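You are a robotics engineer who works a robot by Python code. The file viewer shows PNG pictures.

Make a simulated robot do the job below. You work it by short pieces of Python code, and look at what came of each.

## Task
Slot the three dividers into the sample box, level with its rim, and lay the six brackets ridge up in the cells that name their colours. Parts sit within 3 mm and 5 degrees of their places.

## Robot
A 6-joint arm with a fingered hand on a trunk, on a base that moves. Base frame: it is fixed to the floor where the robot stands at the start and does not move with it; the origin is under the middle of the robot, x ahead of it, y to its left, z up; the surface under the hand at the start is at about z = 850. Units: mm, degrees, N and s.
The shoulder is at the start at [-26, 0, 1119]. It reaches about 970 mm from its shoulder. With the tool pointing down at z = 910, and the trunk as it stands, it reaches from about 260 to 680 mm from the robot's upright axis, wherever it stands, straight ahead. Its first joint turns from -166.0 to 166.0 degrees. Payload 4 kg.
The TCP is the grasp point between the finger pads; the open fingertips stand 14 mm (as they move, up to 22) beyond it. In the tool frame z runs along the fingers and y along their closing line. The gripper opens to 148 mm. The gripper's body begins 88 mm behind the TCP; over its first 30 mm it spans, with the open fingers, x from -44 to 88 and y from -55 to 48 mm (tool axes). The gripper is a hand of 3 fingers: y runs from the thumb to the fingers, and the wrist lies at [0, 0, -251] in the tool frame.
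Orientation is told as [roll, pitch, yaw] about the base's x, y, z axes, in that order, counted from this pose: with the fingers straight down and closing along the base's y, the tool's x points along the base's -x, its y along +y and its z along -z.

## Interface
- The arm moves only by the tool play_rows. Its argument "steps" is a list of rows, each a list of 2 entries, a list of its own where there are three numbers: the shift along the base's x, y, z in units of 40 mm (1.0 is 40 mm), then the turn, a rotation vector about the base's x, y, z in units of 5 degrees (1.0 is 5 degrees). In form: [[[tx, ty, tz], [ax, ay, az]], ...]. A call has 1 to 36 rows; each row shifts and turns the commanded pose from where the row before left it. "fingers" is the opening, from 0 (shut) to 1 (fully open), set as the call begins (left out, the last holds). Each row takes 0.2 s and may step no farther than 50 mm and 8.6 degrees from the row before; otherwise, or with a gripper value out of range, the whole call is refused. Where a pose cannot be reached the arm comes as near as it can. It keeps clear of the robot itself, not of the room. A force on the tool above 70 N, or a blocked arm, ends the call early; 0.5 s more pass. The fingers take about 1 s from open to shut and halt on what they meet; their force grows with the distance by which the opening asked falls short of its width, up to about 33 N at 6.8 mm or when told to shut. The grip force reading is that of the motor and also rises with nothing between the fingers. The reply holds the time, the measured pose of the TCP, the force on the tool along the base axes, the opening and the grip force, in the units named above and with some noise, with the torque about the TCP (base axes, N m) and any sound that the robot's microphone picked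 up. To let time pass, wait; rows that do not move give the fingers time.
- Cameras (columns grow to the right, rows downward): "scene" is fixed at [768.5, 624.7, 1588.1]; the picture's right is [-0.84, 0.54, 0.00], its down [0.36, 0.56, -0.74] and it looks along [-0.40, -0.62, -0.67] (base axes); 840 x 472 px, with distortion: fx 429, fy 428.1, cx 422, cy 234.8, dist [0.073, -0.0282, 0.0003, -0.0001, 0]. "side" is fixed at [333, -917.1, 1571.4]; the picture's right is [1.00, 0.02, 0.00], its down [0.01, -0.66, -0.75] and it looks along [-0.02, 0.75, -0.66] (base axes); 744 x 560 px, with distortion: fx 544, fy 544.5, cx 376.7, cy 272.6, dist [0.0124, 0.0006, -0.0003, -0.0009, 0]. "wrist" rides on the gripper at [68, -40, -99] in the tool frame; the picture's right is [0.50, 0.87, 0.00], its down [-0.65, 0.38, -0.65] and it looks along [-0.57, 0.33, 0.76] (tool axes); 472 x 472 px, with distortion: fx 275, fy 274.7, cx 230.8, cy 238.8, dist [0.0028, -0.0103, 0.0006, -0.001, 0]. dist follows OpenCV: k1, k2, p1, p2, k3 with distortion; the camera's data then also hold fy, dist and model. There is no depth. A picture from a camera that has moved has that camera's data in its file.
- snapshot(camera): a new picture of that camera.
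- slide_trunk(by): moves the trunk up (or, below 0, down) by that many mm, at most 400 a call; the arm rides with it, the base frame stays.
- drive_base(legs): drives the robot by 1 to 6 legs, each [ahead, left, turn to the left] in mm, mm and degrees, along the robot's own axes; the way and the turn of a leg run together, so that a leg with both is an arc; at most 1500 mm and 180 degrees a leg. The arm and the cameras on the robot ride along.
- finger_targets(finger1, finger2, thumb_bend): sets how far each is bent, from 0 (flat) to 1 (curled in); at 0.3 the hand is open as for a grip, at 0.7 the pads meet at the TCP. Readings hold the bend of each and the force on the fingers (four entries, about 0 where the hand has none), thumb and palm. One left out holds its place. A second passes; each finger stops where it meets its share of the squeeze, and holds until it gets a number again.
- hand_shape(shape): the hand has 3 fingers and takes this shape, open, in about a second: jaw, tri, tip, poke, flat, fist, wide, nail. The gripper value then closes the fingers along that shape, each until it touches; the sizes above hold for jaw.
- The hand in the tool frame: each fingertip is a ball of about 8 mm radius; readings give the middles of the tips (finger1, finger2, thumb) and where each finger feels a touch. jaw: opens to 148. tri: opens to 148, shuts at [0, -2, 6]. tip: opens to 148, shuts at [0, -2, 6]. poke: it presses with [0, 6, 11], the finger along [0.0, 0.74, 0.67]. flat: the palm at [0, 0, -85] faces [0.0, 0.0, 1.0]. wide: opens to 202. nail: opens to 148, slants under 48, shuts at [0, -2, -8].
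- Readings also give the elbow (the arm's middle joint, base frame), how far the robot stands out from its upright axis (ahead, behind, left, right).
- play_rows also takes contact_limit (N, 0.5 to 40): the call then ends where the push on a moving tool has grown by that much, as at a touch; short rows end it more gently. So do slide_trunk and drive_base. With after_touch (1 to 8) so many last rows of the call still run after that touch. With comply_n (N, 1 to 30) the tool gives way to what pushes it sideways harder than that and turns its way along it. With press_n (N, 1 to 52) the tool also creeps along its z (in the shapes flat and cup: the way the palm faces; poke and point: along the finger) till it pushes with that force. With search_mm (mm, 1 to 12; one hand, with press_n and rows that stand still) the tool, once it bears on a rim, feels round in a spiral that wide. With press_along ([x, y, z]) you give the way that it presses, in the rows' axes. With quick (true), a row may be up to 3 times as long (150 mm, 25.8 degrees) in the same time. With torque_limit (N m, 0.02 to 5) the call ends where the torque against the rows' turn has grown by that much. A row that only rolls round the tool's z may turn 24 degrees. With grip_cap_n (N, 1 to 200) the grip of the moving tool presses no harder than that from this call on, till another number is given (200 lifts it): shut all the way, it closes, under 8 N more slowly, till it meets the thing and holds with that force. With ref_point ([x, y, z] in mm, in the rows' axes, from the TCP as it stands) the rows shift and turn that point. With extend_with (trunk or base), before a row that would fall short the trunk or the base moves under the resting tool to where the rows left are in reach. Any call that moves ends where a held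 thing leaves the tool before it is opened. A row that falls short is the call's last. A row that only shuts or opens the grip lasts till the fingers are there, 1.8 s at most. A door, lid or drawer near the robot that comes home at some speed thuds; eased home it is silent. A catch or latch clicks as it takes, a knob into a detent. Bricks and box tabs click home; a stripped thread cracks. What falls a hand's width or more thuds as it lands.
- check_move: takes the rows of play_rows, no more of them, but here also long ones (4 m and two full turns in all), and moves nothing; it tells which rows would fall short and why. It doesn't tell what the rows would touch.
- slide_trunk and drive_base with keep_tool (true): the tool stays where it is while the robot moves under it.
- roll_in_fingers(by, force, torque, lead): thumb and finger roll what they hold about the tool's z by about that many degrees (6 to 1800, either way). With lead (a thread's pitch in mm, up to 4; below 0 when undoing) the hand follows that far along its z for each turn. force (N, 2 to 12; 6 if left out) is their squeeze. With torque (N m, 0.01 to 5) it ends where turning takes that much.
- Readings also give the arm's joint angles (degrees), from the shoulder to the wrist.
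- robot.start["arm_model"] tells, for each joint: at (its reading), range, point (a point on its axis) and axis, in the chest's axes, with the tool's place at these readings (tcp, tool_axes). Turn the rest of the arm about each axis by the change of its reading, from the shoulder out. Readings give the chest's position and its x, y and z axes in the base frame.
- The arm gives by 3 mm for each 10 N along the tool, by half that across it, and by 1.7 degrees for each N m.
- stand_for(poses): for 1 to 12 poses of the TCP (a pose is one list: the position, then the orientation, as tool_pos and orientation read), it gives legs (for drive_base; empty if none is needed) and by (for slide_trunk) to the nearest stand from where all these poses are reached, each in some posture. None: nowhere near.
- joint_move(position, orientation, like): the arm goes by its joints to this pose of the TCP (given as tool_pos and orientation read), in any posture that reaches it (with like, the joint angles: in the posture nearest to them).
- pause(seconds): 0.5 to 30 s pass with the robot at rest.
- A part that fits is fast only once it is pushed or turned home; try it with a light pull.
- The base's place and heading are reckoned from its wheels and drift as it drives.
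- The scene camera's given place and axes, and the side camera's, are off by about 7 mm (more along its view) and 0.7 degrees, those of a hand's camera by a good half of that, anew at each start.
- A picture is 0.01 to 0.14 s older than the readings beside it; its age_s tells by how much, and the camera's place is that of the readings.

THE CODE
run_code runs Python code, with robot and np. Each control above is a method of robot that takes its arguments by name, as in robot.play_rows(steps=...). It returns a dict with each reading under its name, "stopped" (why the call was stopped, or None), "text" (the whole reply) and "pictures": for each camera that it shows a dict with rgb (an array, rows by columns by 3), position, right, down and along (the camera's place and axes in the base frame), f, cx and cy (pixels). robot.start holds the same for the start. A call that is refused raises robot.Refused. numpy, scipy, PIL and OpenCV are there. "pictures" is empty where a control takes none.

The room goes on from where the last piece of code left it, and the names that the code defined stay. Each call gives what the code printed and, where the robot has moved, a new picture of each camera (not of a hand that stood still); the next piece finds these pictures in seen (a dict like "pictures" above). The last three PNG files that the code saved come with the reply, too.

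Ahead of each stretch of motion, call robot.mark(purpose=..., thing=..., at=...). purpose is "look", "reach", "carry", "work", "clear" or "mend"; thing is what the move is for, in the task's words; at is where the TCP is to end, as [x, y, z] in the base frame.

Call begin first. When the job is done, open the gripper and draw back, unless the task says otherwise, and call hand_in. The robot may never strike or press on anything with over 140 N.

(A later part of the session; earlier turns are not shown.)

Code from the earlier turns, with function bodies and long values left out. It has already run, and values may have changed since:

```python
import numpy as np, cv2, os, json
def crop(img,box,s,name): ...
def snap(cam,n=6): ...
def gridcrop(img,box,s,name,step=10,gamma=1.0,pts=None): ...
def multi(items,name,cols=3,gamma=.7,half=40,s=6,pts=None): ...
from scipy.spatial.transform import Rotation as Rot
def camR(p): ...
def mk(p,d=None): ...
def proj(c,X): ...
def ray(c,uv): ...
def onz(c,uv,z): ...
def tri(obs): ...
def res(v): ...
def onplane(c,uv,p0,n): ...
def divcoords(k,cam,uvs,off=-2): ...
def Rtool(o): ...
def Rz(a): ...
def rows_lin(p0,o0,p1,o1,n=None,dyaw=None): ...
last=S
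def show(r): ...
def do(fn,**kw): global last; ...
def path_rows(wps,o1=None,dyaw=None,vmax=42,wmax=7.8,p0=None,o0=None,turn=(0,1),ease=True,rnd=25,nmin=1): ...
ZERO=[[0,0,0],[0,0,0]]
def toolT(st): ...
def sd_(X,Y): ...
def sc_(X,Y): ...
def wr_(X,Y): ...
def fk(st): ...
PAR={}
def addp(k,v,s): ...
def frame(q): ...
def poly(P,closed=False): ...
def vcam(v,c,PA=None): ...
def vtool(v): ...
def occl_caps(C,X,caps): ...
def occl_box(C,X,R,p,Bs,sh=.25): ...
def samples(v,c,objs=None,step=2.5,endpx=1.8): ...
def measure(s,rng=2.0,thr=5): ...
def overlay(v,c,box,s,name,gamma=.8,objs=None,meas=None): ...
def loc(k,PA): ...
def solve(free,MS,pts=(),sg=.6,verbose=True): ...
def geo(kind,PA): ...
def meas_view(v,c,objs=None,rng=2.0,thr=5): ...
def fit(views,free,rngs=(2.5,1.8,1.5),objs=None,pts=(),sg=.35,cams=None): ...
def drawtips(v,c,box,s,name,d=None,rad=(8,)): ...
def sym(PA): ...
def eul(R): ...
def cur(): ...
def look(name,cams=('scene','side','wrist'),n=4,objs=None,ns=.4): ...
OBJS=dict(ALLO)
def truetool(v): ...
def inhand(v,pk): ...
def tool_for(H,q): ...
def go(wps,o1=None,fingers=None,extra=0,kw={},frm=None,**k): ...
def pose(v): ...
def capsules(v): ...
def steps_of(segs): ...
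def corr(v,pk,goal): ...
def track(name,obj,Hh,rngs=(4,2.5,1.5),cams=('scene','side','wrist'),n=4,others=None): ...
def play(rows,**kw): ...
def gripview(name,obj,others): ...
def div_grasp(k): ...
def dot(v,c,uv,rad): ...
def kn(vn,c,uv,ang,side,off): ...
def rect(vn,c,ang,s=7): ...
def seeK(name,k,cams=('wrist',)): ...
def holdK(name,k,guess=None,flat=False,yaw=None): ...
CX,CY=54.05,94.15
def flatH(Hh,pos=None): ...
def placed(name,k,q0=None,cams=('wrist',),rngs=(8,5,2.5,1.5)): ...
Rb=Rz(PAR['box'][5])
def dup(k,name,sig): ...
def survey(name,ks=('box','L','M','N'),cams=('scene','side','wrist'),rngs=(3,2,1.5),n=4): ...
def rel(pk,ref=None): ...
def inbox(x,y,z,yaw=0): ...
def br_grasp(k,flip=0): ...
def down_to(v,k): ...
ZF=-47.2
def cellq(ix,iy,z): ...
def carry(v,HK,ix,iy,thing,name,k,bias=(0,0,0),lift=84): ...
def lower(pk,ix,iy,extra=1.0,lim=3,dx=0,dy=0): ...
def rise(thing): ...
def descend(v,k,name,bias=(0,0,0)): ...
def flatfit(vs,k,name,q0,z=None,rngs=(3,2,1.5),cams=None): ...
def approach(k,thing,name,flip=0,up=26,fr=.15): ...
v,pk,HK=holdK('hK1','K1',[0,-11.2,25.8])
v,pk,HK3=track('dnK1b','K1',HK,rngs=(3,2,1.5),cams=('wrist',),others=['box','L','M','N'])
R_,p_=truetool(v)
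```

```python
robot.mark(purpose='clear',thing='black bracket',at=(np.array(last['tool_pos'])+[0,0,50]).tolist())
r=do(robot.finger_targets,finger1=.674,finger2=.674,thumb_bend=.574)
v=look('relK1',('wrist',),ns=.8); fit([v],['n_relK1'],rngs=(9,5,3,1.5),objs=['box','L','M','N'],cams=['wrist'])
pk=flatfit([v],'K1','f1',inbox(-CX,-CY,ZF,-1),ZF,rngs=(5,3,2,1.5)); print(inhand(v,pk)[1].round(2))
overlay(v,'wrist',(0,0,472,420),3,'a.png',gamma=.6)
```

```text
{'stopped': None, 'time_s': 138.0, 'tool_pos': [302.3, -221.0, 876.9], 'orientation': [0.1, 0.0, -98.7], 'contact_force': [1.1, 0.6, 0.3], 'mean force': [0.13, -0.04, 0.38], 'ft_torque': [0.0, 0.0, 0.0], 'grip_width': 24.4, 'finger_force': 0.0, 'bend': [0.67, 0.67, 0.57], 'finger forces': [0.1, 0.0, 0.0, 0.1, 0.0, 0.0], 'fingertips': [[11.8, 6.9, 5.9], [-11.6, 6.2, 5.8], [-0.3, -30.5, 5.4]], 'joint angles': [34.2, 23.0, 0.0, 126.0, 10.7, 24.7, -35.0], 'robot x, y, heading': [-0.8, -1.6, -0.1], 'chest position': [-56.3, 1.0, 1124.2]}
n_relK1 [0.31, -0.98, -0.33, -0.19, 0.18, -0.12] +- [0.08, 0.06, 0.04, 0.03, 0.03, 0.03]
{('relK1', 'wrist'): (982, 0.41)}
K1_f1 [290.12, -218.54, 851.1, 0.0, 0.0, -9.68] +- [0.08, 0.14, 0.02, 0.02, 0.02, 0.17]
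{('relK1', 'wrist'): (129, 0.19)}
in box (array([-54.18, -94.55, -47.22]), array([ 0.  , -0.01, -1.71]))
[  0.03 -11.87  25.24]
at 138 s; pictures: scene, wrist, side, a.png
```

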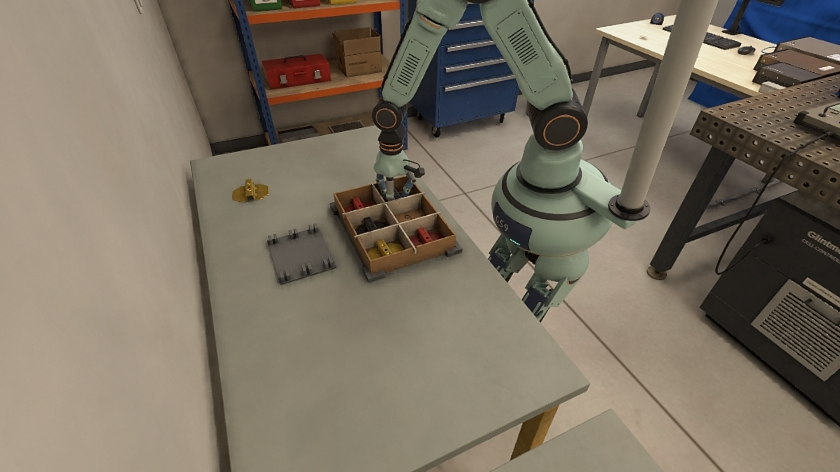

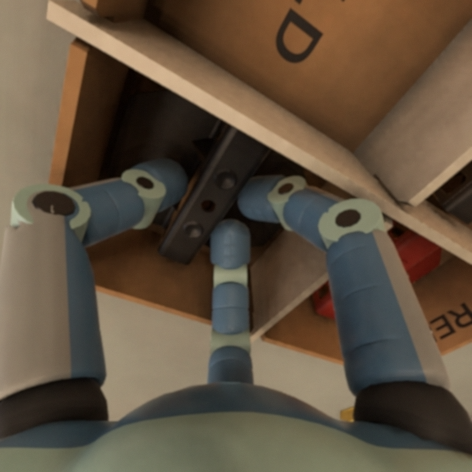

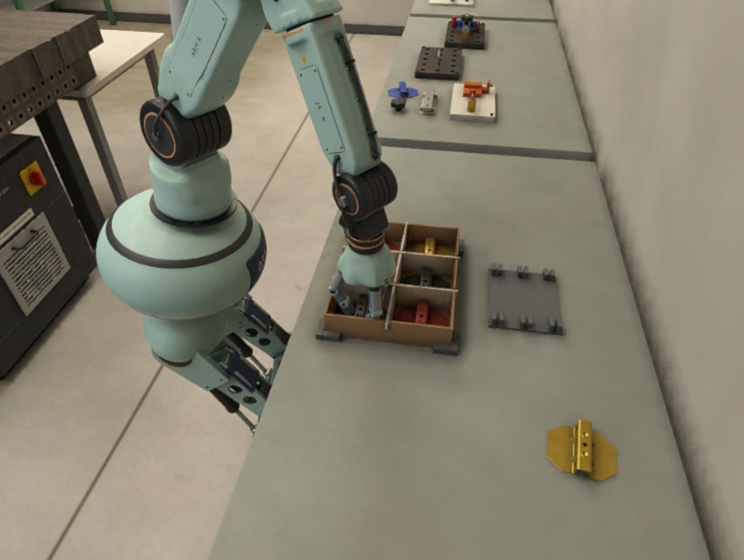

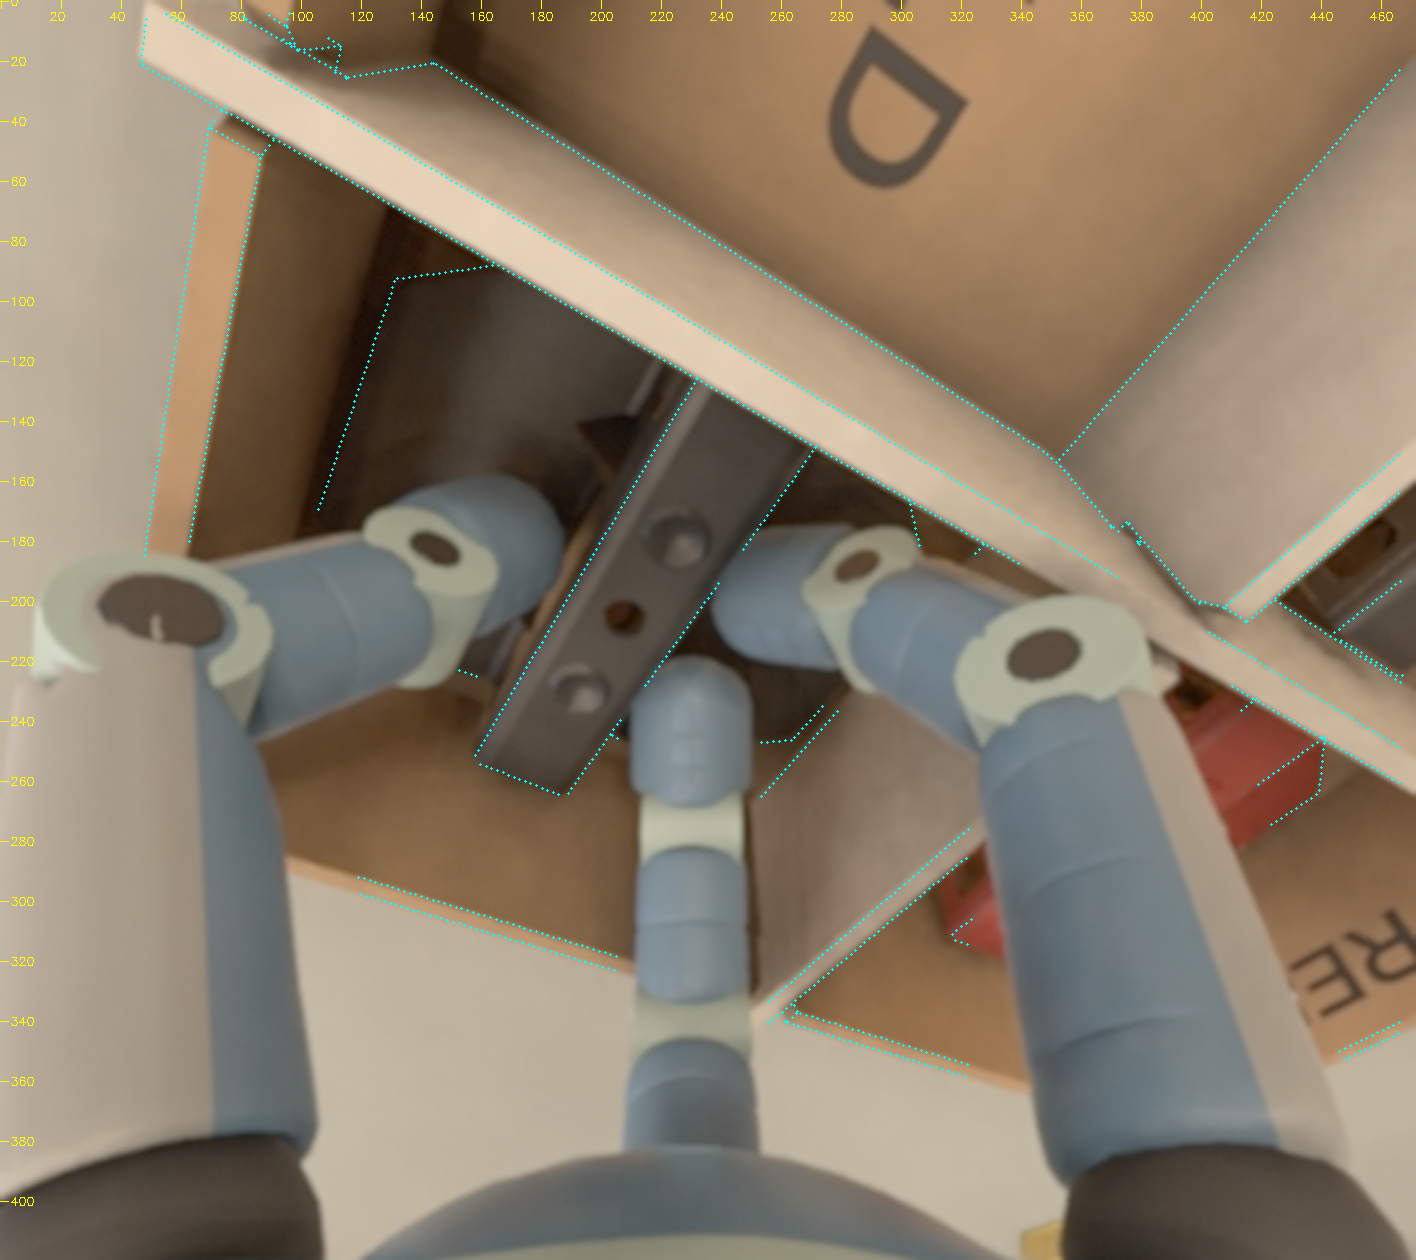

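```python
print(last['text'])
tg,psi=br_grasp('G2'); pc,oc=tool_for(flatH(HK),cellq(-1,0,ZF)); print(tg,psi,pc,oc)
s=robot.stand_for(poses=[list(tg)+[0,0,psi],list(tg+[0,0,85])+[0,0,psi],list(pc)+list(oc),list(pc+[0,0,80])+list(oc)]); print(s['text'])
vv=look('pre_drive',('scene','side'))
gridcrop(vv['pics']['side']['rgb'],(0,150,500,560),3,'a.png',gamma=.7,step=20); gridcrop(vv['pics']['scene']['rgb'],(330,60,700,420),3,'b.png',gamma=.7,step=20);
```

```text
time_s: 138.0
tool_pos: [302.3, -221.0, 876.9]
orientation: [0.1, 0.0, -98.7]
contact_force: [1.1, 0.6, 0.3]
mean force: [0.13, -0.04, 0.38]
ft_torque: [0.0, 0.0, 0.0]
grip_width: 24.4
finger_force: 0.0
shape: fingers
bend: [0.67, 0.67, 0.57]
finger forces: [0.1, 0.0, 0.0, 0.1, 0.0, 0.0]
fingertips: [[11.8, 6.9, 5.9], [-11.6, 6.2, 5.8], [-0.3, -30.5, 5.4]]
joint angles: [34.2, 23.0, 0.0, 126.0, 10.7, 24.7, -35.0]
elbow: [167.7, -100.9, 1426.0]
trunk travel left (down, up): [-269.0, 47.0]
robot x, y, heading: [-0.8, -1.6, -0.1]
stands out: [362.0, 282.0, 356.0, 280.0]
chest position: [-56.3, 1.0, 1124.2]
chest axes: [[0.9904, 0.0, -0.1379], [0.0, 1.0, 0.0], [0.1379, 0.0, 0.9904]]
[ 632.23998845 -484.79516624  872.3       ] -106.14993733727462 [ 314.19845401 -127.00241389  876.72229716] [  0.          0.        -98.9537979]
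legs: [[150.0, -300.0, 0.0]]
by: -200.0
at 138 s; pictures: scene, wrist, side, a.png, b.png
```

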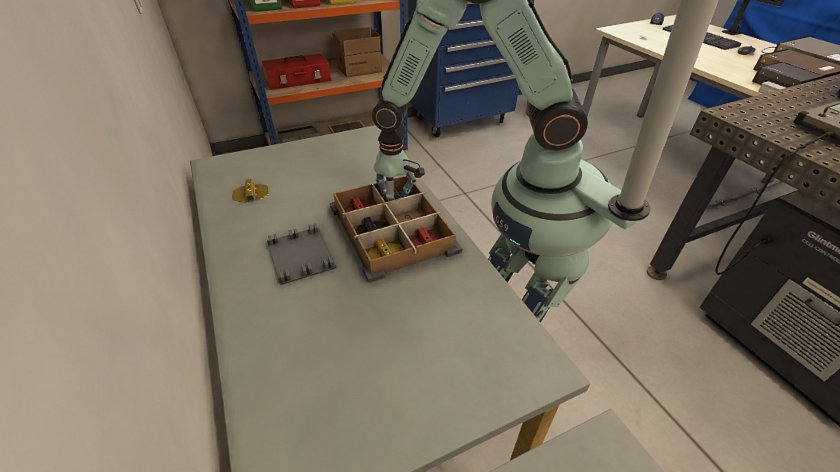

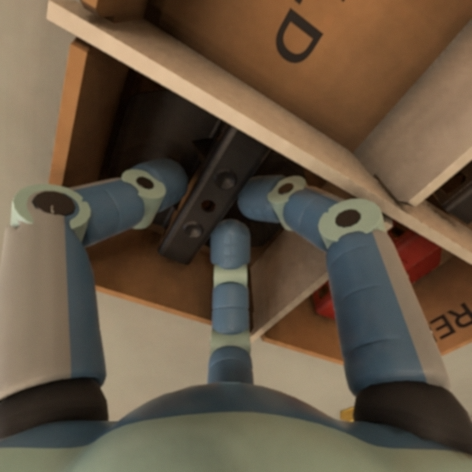

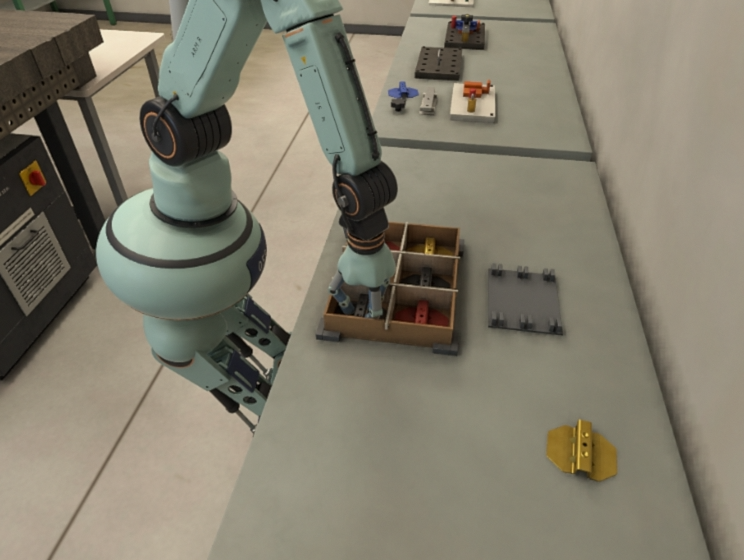

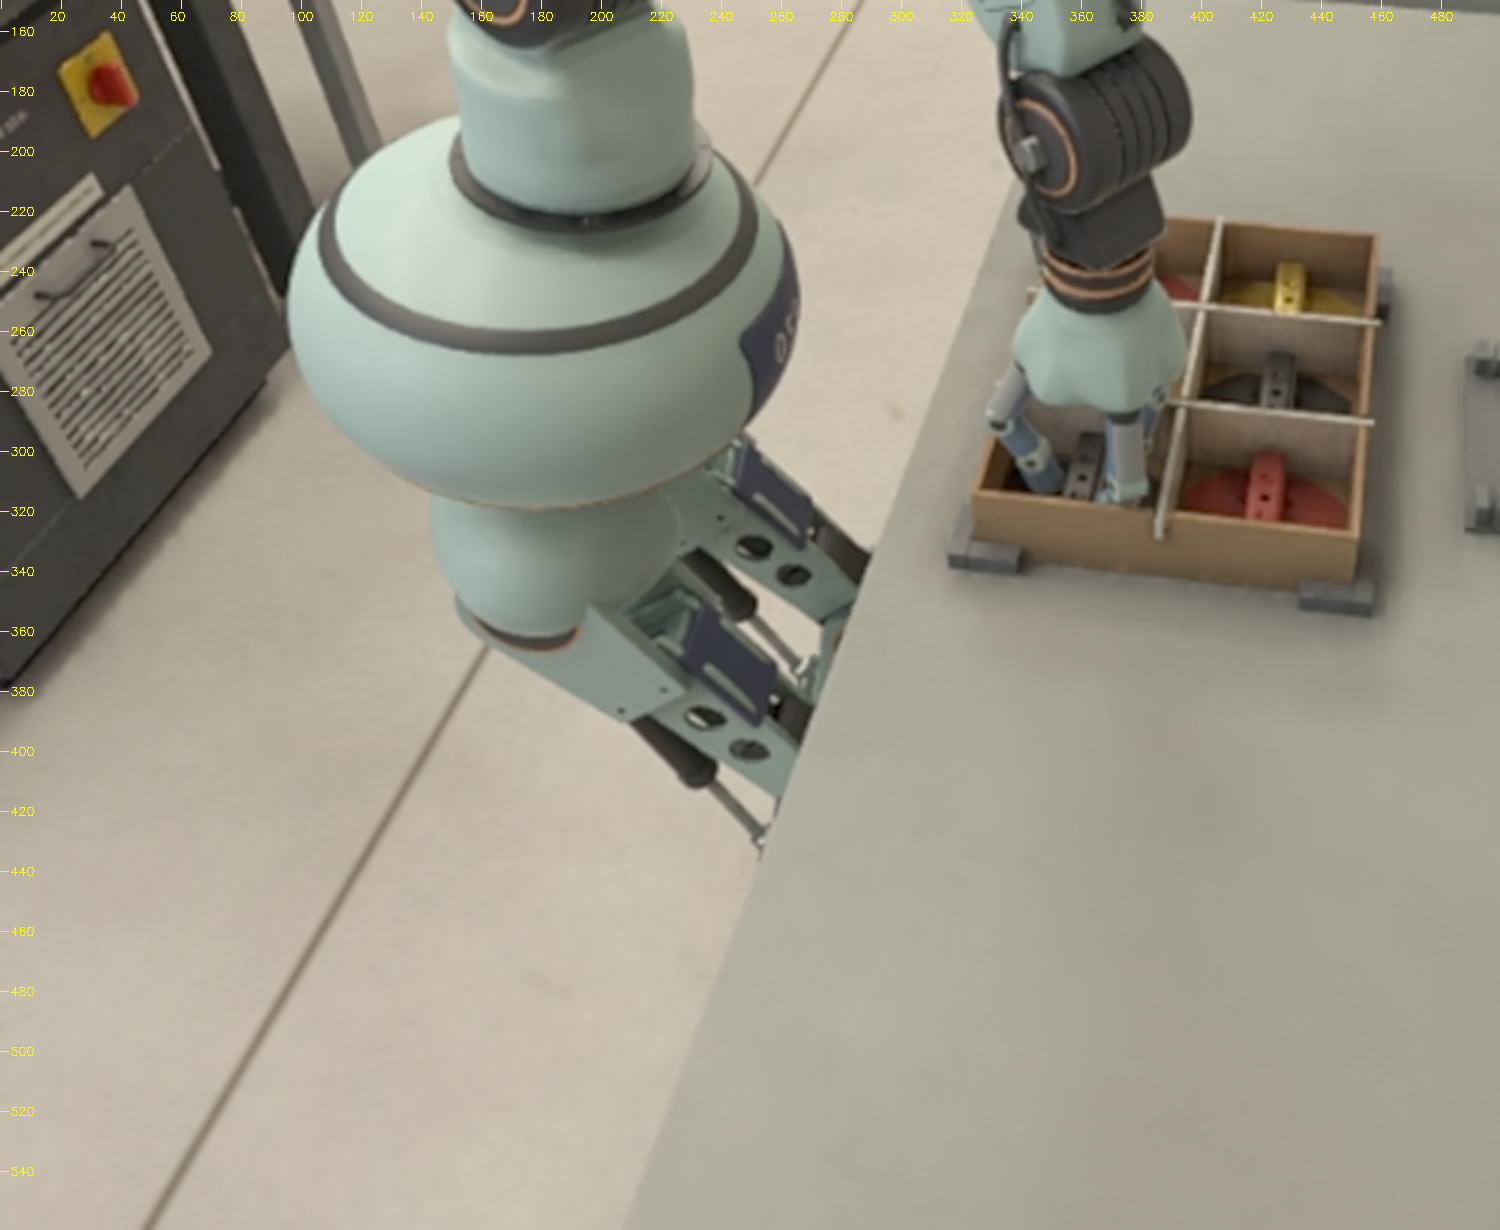

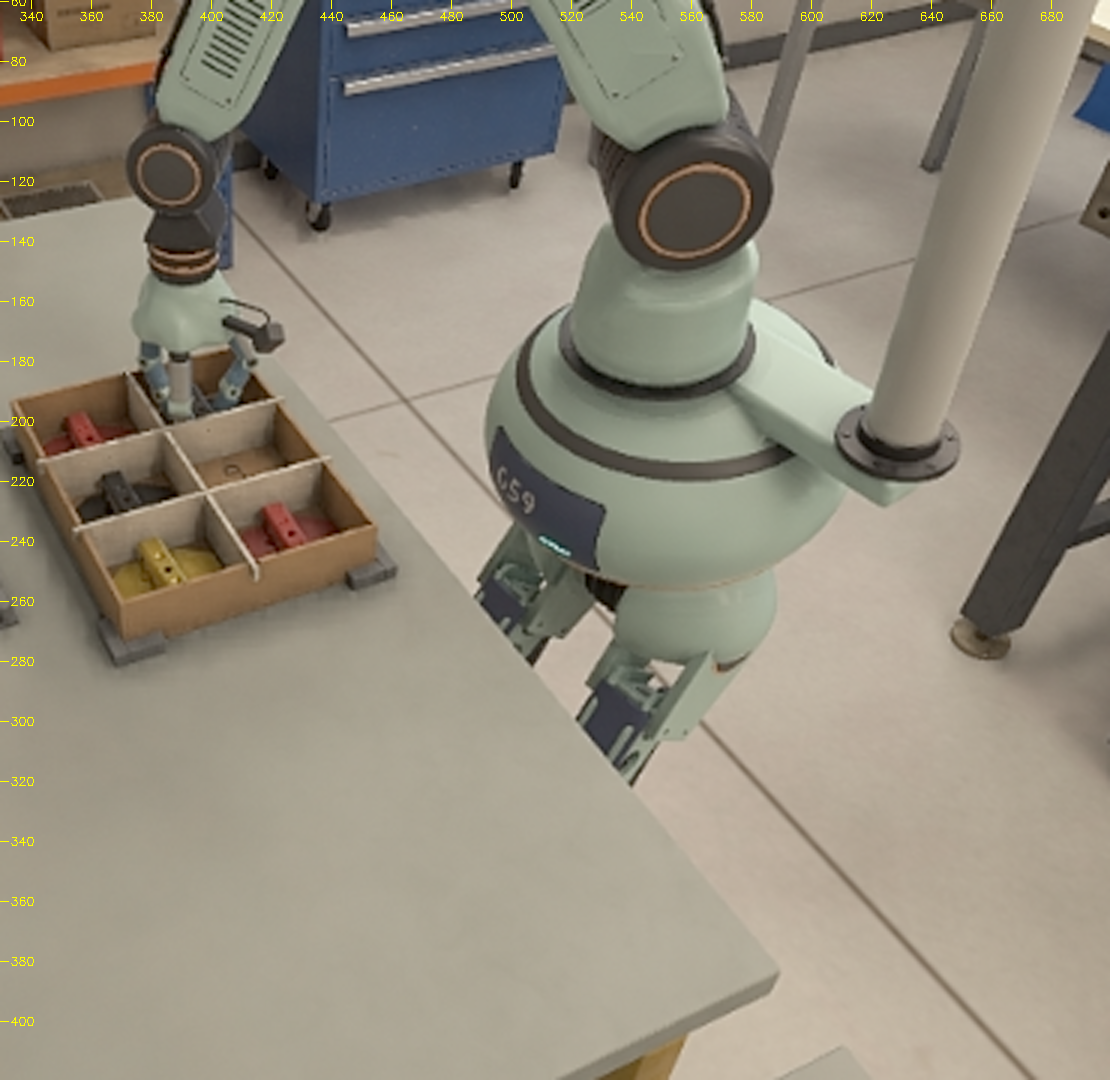

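```python
def ray_(c,u,w):
    P=vv['pics'][c]; K=np.array([[P['f'],0,P['cx']],[0,P.get('fy',P['f']),P['cy']],[0,0,1]])
    x,y=cv2.undistortPoints(np.array([[[u,w]]],float),K,np.array(P['dist']))[0,0]
    d=x*np.array(P['right'])+y*np.array(P['down'])+np.array(P['along']); return np.array(P['position']),d/np.linalg.norm(d)
def tri_(a,b):
    A=np.zeros((3,3));B=np.zeros(3);rs=[ray_('side',*a),ray_('scene',*b)]
    for o,d in rs: M_=np.eye(3)-np.outer(d,d); A+=M_; B+=M_@o
    X=np.linalg.solve(A,B); return X.round(0),[round(float(np.linalg.norm(np.cross(X-o,d))),1) for o,d in rs]
def onz_(c,u,w,z=848):
    o,d=ray_(c,u,w); return (o+d*(z-o[2])/d[2]).round(0)
print('R thigh panel',tri_((244,370),(498,260)),'L thigh panel',tri_((258,316),(534,302)))
print('label',tri_((261,262),(501,222)))
print('corners',onz_('scene',378,126),onz_('scene',589,384),onz_('scene',191,161))
print('edge',onz_('side',207,559),onz_('side',253,437),onz_('side',300,310))
# reach test: the same poses relative to a base that stands 260 mm to the right
p0=np.array(last['tool_pos'])
for dy in (240,260,280):
    t=tg+[0,dy,0]; rows=steps_of([([0,0,85],[0,0,0],1),(t+[0,0,56]-p0-[0,0,85],[0,0,psi+98.7],1),([0,0,-58],[0,0,0],1),([-19,21,86],[0,0,0],1),(pc+[0,dy,80]-(t+[-19,21,84]),[0,0,7],1),([0,0,-82],[0,0,0],1)])
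    print(dy,robot.check_move(steps=rows)['text'])
```

```text
R thigh panel (array([  -3., -100.,  543.]), [4.1, 4.1]) L thigh panel (array([ -0.,  90., 525.]), [4.5, 4.5])
label (array([ 73., -28., 810.]), [9.6, 9.6])
corners [ 140. -637.  848.] [288. 446. 848.] [ 740. -743.  848.]
edge [ 114. -642.  848.] [ 139. -470.  848.] [ 175. -202.  848.]
240 every row is in reach
fingertips at the last pose, as now bent (base frame): [[323.0, 123.0, 867.0], [320.0, 100.0, 867.0], [284.0, 118.0, 868.0]]
260 every row is in reach
fingertips at the last pose, as now bent (base frame): [[323.0, 143.0, 867.0], [320.0, 120.0, 867.0], [284.0, 138.0, 868.0]]
280 every row is in reach
fingertips at the last pose, as now bent (base frame): [[323.0, 163.0, 867.0], [320.0, 140.0, 867.0], [284.0, 158.0, 868.0]]
at 138 s; pictures: scene, wrist, side
```

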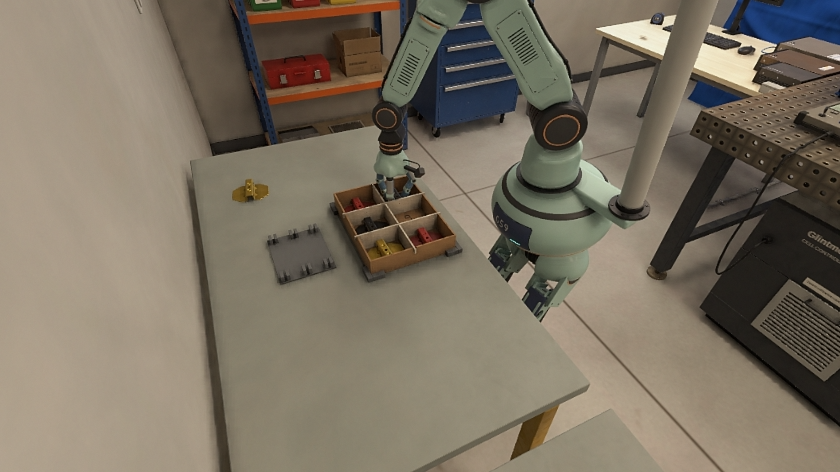

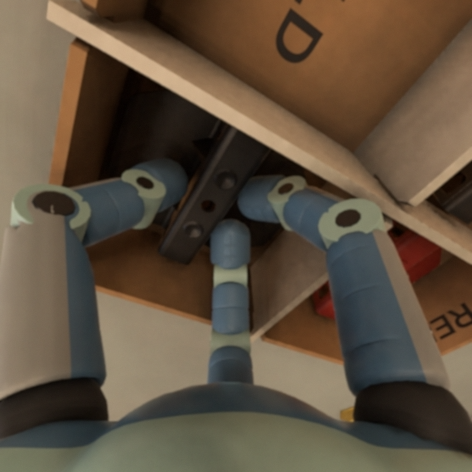

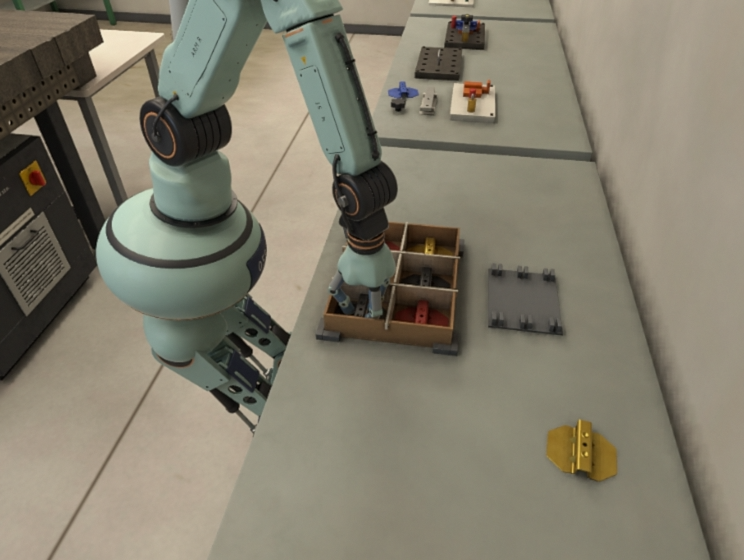

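```python
p0=np.array(last['tool_pos']); robot.mark(purpose='clear',thing='black bracket',at=(p0+[0,0,80]).tolist())
r=play(steps_of([([0,0,8],[0,0,0],1),([0,0,72],[0,0,0],3)]))
v=look('upK1',ns=.8); fit([v],['n_upK1'],rngs=(8,5,3,1.5),objs=['box','L','M','N'],cams=['wrist'])
pk=flatfit([v],'K1','f2',PAR[OBJS['K1']],ZF,rngs=(4,2.5,1.5),cams=['wrist'])
overlay(v,'wrist',(0,0,472,420),3,'a.png',gamma=.6)
```

```text
{'stopped': None, 'time_s': 139.3, 'tool_pos': [301.9, -220.3, 956.7], 'orientation': [0.1, -0.1, -98.7], 'contact_force': [0.8, -1.0, 0.2], 'ft_torque': [-0.02, 0.0, -0.01], 'grip_width': 24.4, 'finger_force': 0.1, 'bend': [0.67, 0.67, 0.57], 'finger forces': [0.0, 0.0, 0.0, 0.0, 0.0, 0.0], 'fingertips': [[11.8, 6.9, 5.9], [-11.5, 7.6, 5.8], [-0.3, -30.5, 5.4]], 'joint angles': [35.1, 12.5, 0.0, 124.2, 7.6, 37.0, -32.2], "joints allow a turn about the tool's z of": [200.0, -140.0], 'robot x, y, heading': [-0.8, -1.6, -0.1], 'chest position': [-56.3, 1.0, 1124.2]}
now [ 301.52 -220.59  956.44] [ 7.000e-02  0.000e+00 -9.865e+01] rows 4
n_upK1 [0.91, 0.19, 0.2, 0.04, 0.19, -0.03] +- [0.16, 0.16, 0.1, 0.05, 0.04, 0.03]
{('upK1', 'wrist'): (960, 0.21)}
K1_f2 [289.99, -218.12, 851.1, 0.0, 0.0, -10.17] +- [0.09, 0.1, 0.02, 0.02, 0.02, 0.2]
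{('upK1', 'wrist'): (156, 0.57)}
in box (array([-54.37, -94.16, -47.22]), array([ 0.  , -0.01, -2.2 ]))
at 139 s; pictures: scene, wrist, side, a.png
```

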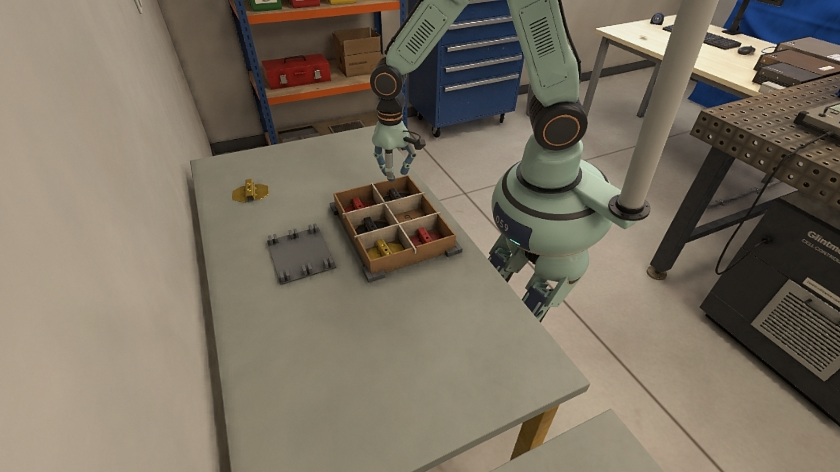

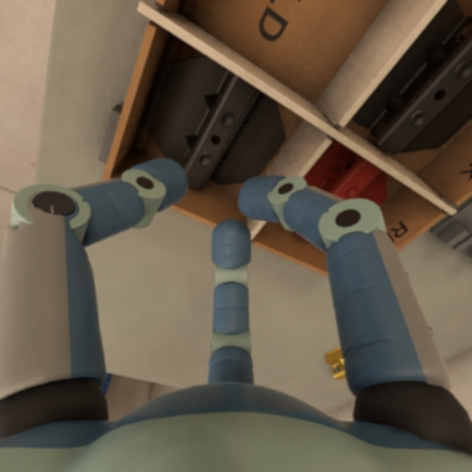

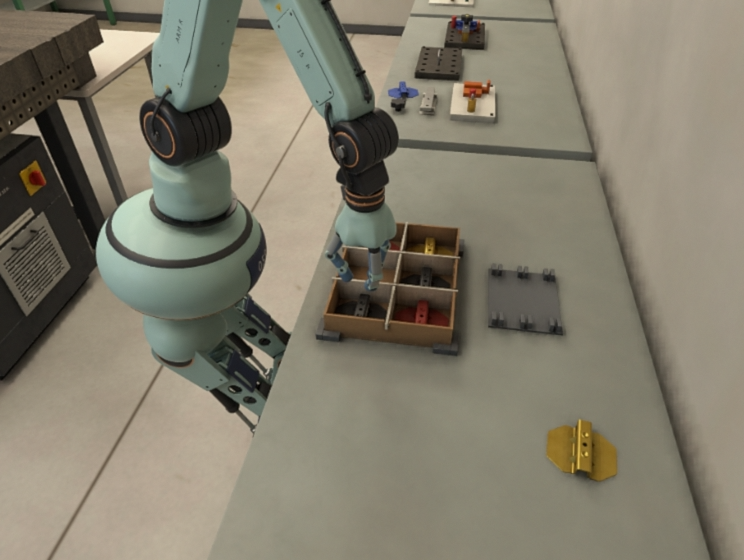

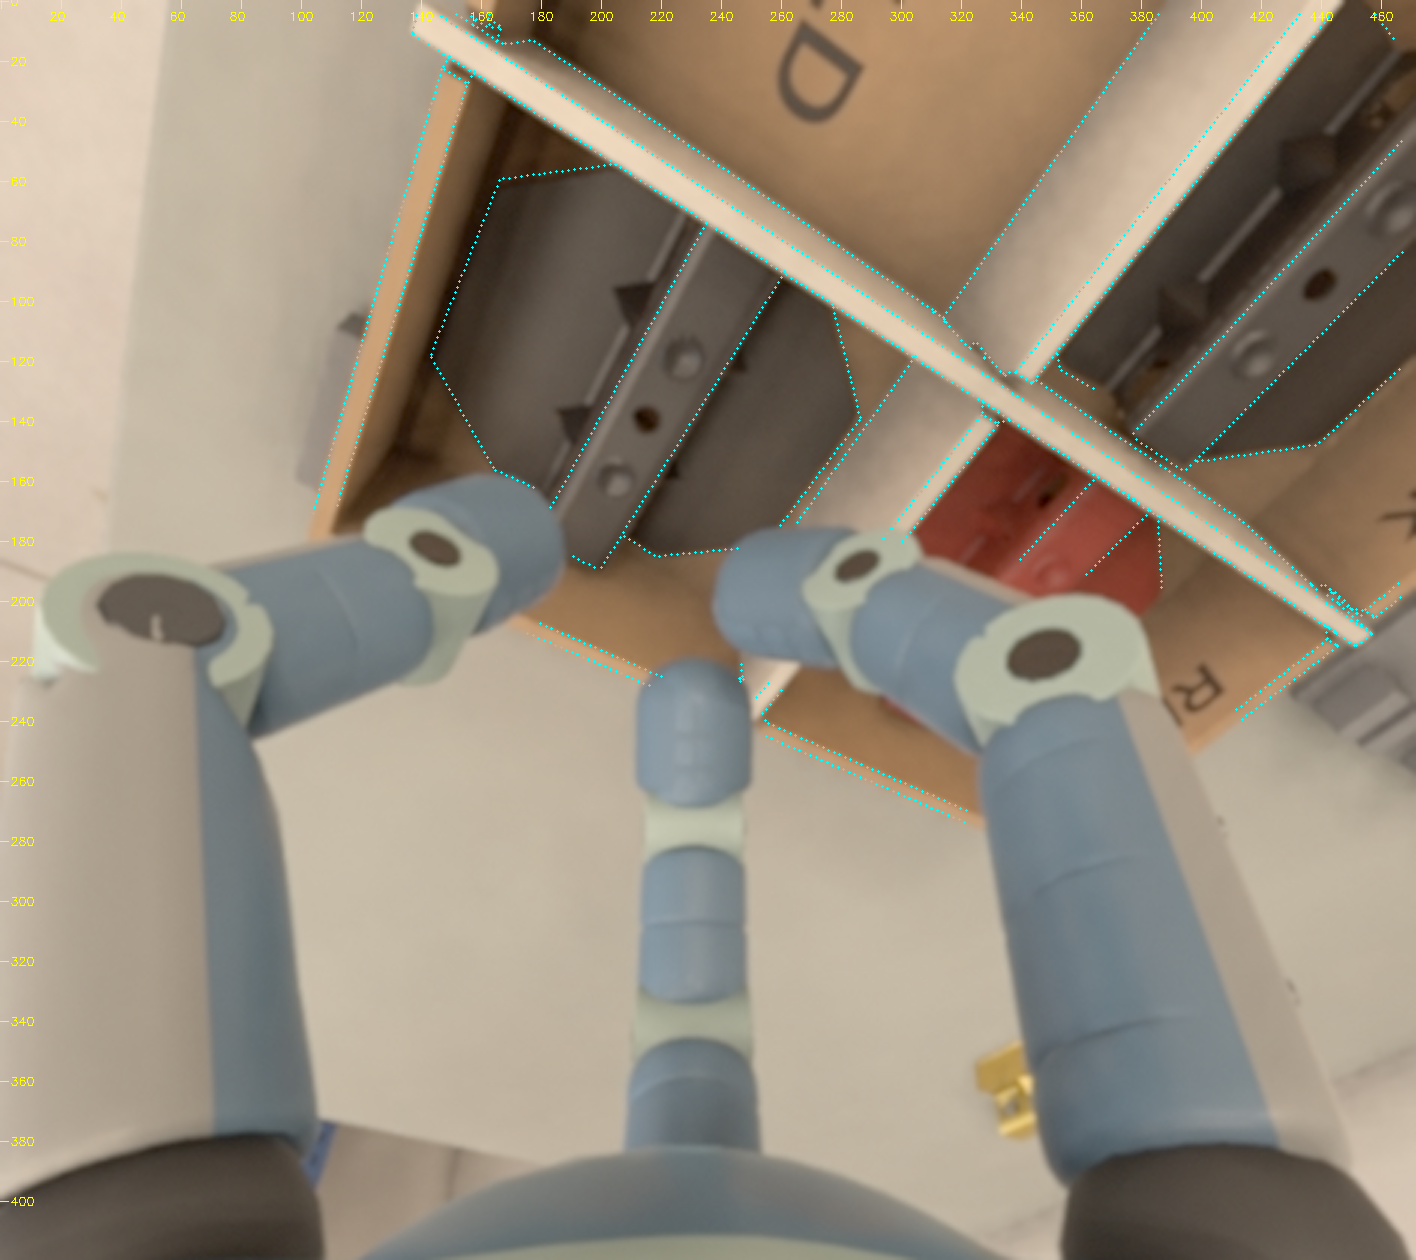

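```python
robot.mark(purpose='reach',thing='gold bracket',at=tg.tolist())
r=do(robot.drive_base,legs=[[0,-250,0]]); print(r['text'])
v=look('drv',ns=.8); overlay(v,'wrist',(0,0,472,472),3,'a.png');
```

```text
{'stopped': None, 'time_s': 142.1, 'tool_pos': [299.3, -472.7, 955.7], 'orientation': [0.1, -0.1, -99.1], 'contact_force': [0.0, 0.4, -0.9], 'ft_torque': [-0.02, 0.03, -0.03], 'grip_width': 24.4, 'finger_force': 0.0, 'bend': [0.67, 0.67, 0.57], 'finger forces': [0.1, 0.1, 0.0, 0.0, 0.0, 0.0], 'fingertips': [[11.8, 6.9, 5.9], [-11.5, 7.6, 5.8], [-0.3, -30.5, 5.4]], 'joint angles': [35.1, 12.5, 0.0, 124.1, 7.6, 37.1, -32.3], 'robot x, y, heading': [0.2, -251.0, -0.5], 'chest position': [-56.3, -249.0, 1123.4]}
time_s: 142.1
tool_pos: [299.3, -472.7, 955.7]
orientation: [0.1, -0.1, -99.1]
contact_force: [0.0, 0.4, -0.9]
ft_torque: [-0.02, 0.03, -0.03]
grip_width: 24.4
finger_force: 0.0
shape: fingers
bend: [0.67, 0.67, 0.57]
finger forces: [0.1, 0.1, 0.0, 0.0, 0.0, 0.0]
fingertips: [[11.8, 6.9, 5.9], [-11.5, 7.6, 5.8], [-0.3, -30.5, 5.4]]
joint angles: [35.1, 12.5, 0.0, 124.1, 7.6, 37.1, -32.3]
elbow: [117.7, -318.3, 1459.7]
trunk travel left (down, up): [-269.0, 47.0]
robot x, y, heading: [0.2, -251.0, -0.5]
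stands out: [363.0, 282.0, 357.0, 279.0]
chest position: [-56.3, -249.0, 1123.4]
chest axes: [[0.9904, -0.0077, -0.1379], [0.0076, 1.0, -0.0008], [0.1379, -0.0003, 0.9904]]
at 142 s; pictures: scene, wrist, side, a.png
```

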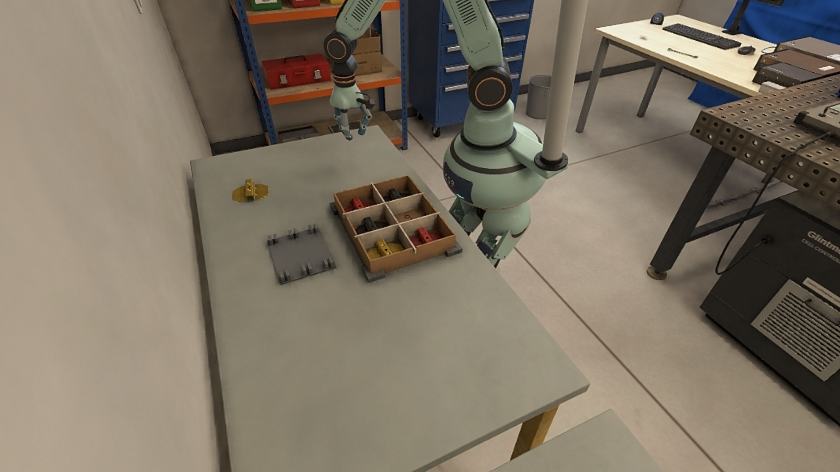

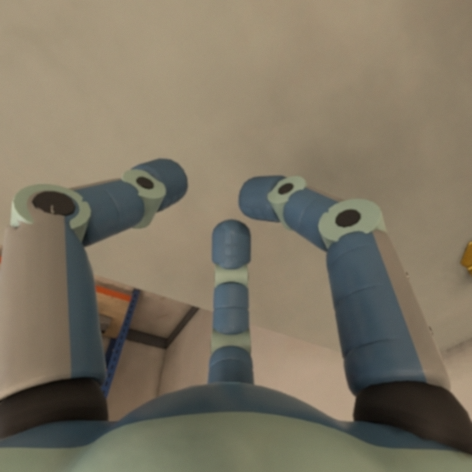

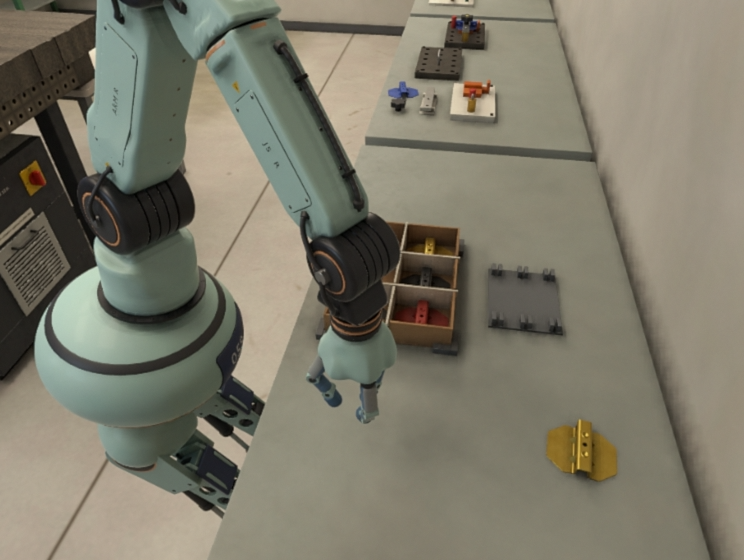

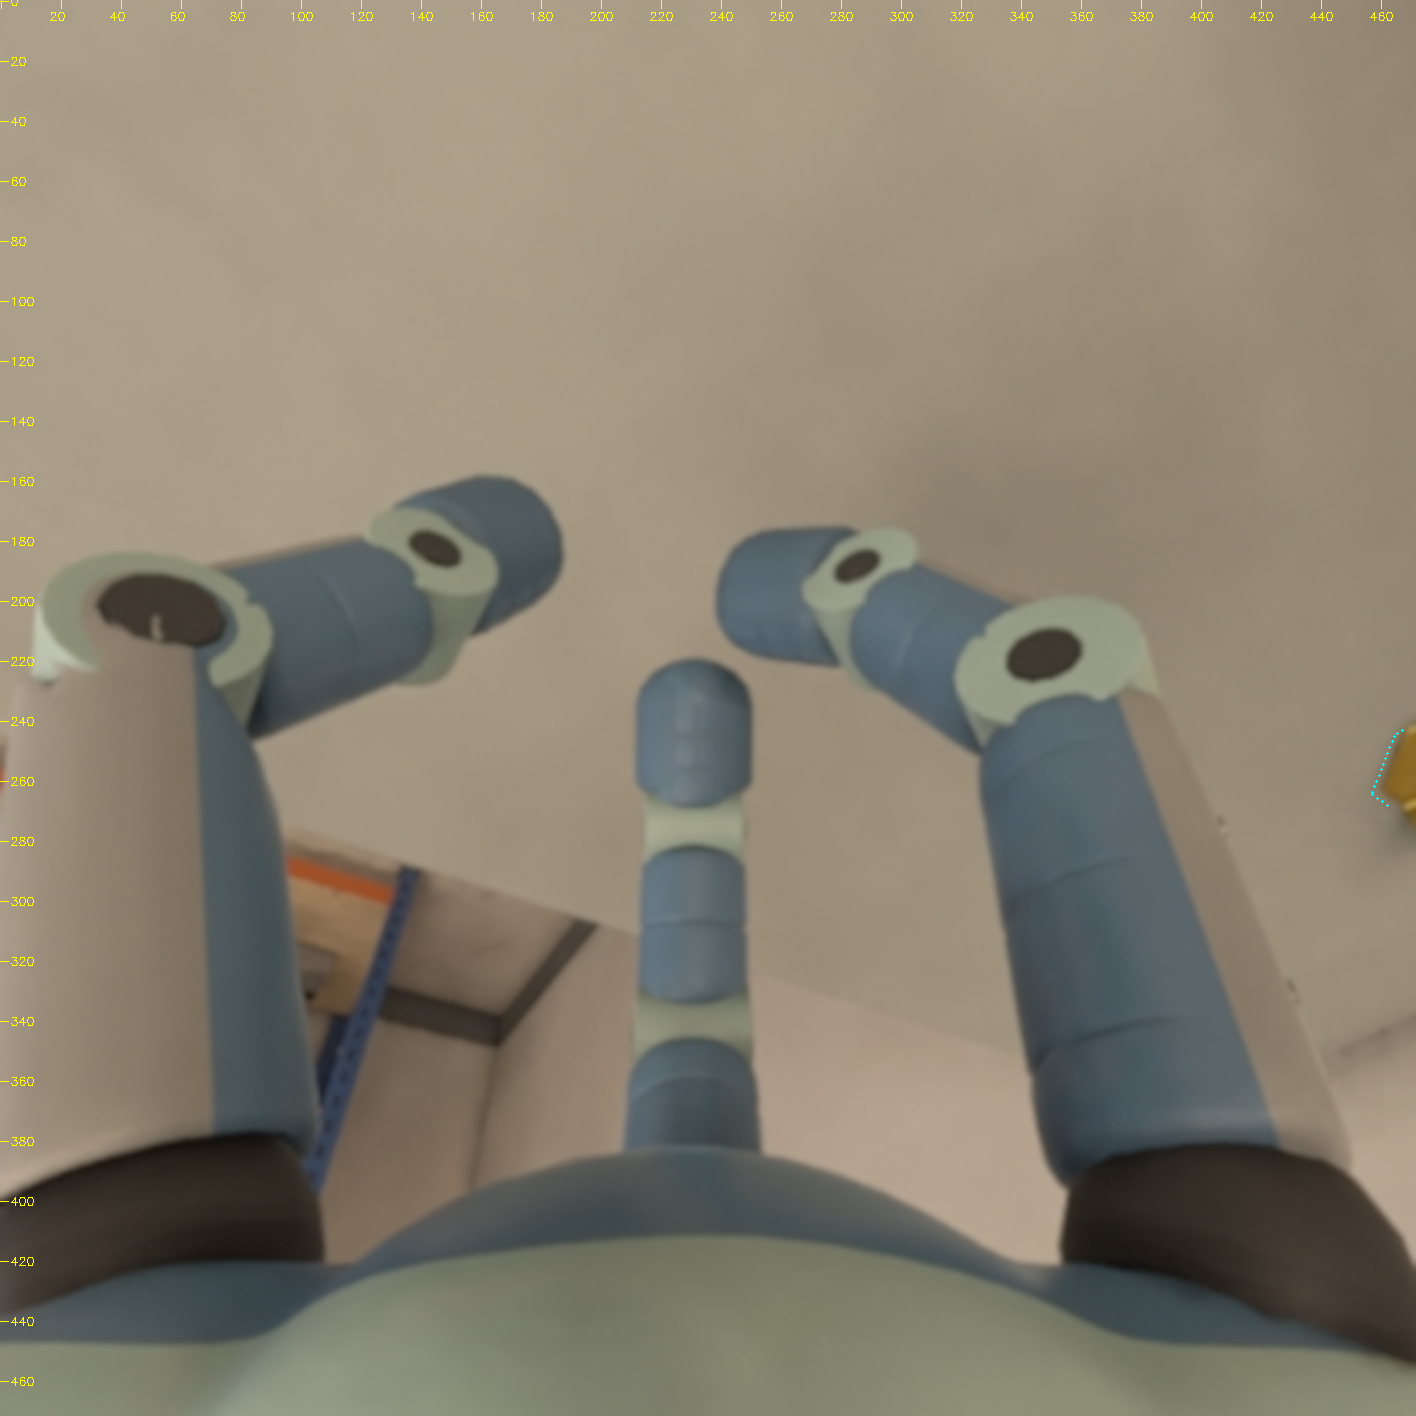

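```python
p0,o0=cur(); p0=(p0+np.array(last['tool_pos']))/2
rows=path_rows([tg+[0,0,58]-(tg-p0)*[.12,.12,0],tg+[0,0,24]],[0,0,psi],p0=p0,o0=o0,vmax=38,turn=(0,.85),rnd=40)
c=robot.check_move(steps=rows+steps_of([([6,-6,-25],[0,0,0],1)]))['text']; assert c.startswith('every'),c
r=play(rows,fingers=.35)
def lookO(name,cams=('wrist',),s=5):
    v=look(name,cams,ns=.6); addp('n_'+name,np.zeros(6),[s,s,1,.1,.1,.5]); return v
v=lookO('apG2'); fit([v],['n_apG2'],rngs=(14,9,6,3,1.5),cams=['wrist'],objs=['G2']); h=inhand(v,OBJS['G2']); print('bracket in tool',h[1].round(2),h[0].round(3).tolist()); print(pose(v))
overlay(v,'wrist',(0,0,472,420),3,'a.png');
```

```text
{'stopped': None, 'time_s': 144.9, 'tool_pos': [631.4, -488.7, 897.7], 'orientation': [-0.1, 0.0, -105.8], 'contact_force': [-0.2, 0.3, -0.2], 'ft_torque': [0.0, 0.03, 0.04], 'grip_width': 52.3, 'finger_force': 0.1, 'bend': [0.56, 0.56, 0.56], 'finger forces': [0.1, 0.1, 0.1, 0.0, 0.1, 0.1], 'fingertips': [[28.7, 17.0, 6.2], [-28.7, 16.4, 6.3], [-0.7, -33.0, 4.6]], 'joint angles': [19.6, 60.3, 0.0, 41.5, 2.7, 70.9, -4.9], "joints allow a turn about the tool's z of": [170.0, -160.0], 'robot x, y, heading': [0.2, -251.4, -0.5], 'chest position': [-57.0, -251.6, 1122.7]}
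now [ 629.77 -486.35  896.78] [-6.0000e-02 -2.0000e-02 -1.0591e+02] rows 12
n_apG2 [0.44, 0.41, 1.21, 0.0, -0.14, 0.13] +- [0.26, 0.27, 0.14, 0.09, 0.08, 0.12]
{('apG2', 'wrist'): (262, 0.23)}
bracket in tool [  2.86 -11.59  49.35] [[-0.007, 1.0, -0.0], [1.0, 0.007, -0.0], [-0.0, -0.0, -1.0]]
(array([ 630.74928723, -487.24391056,  896.13819878]), array([-3.97107180e-02, -1.21288705e-02, -1.05725565e+02]))
at 145 s; pictures: scene, wrist, side, a.png
```

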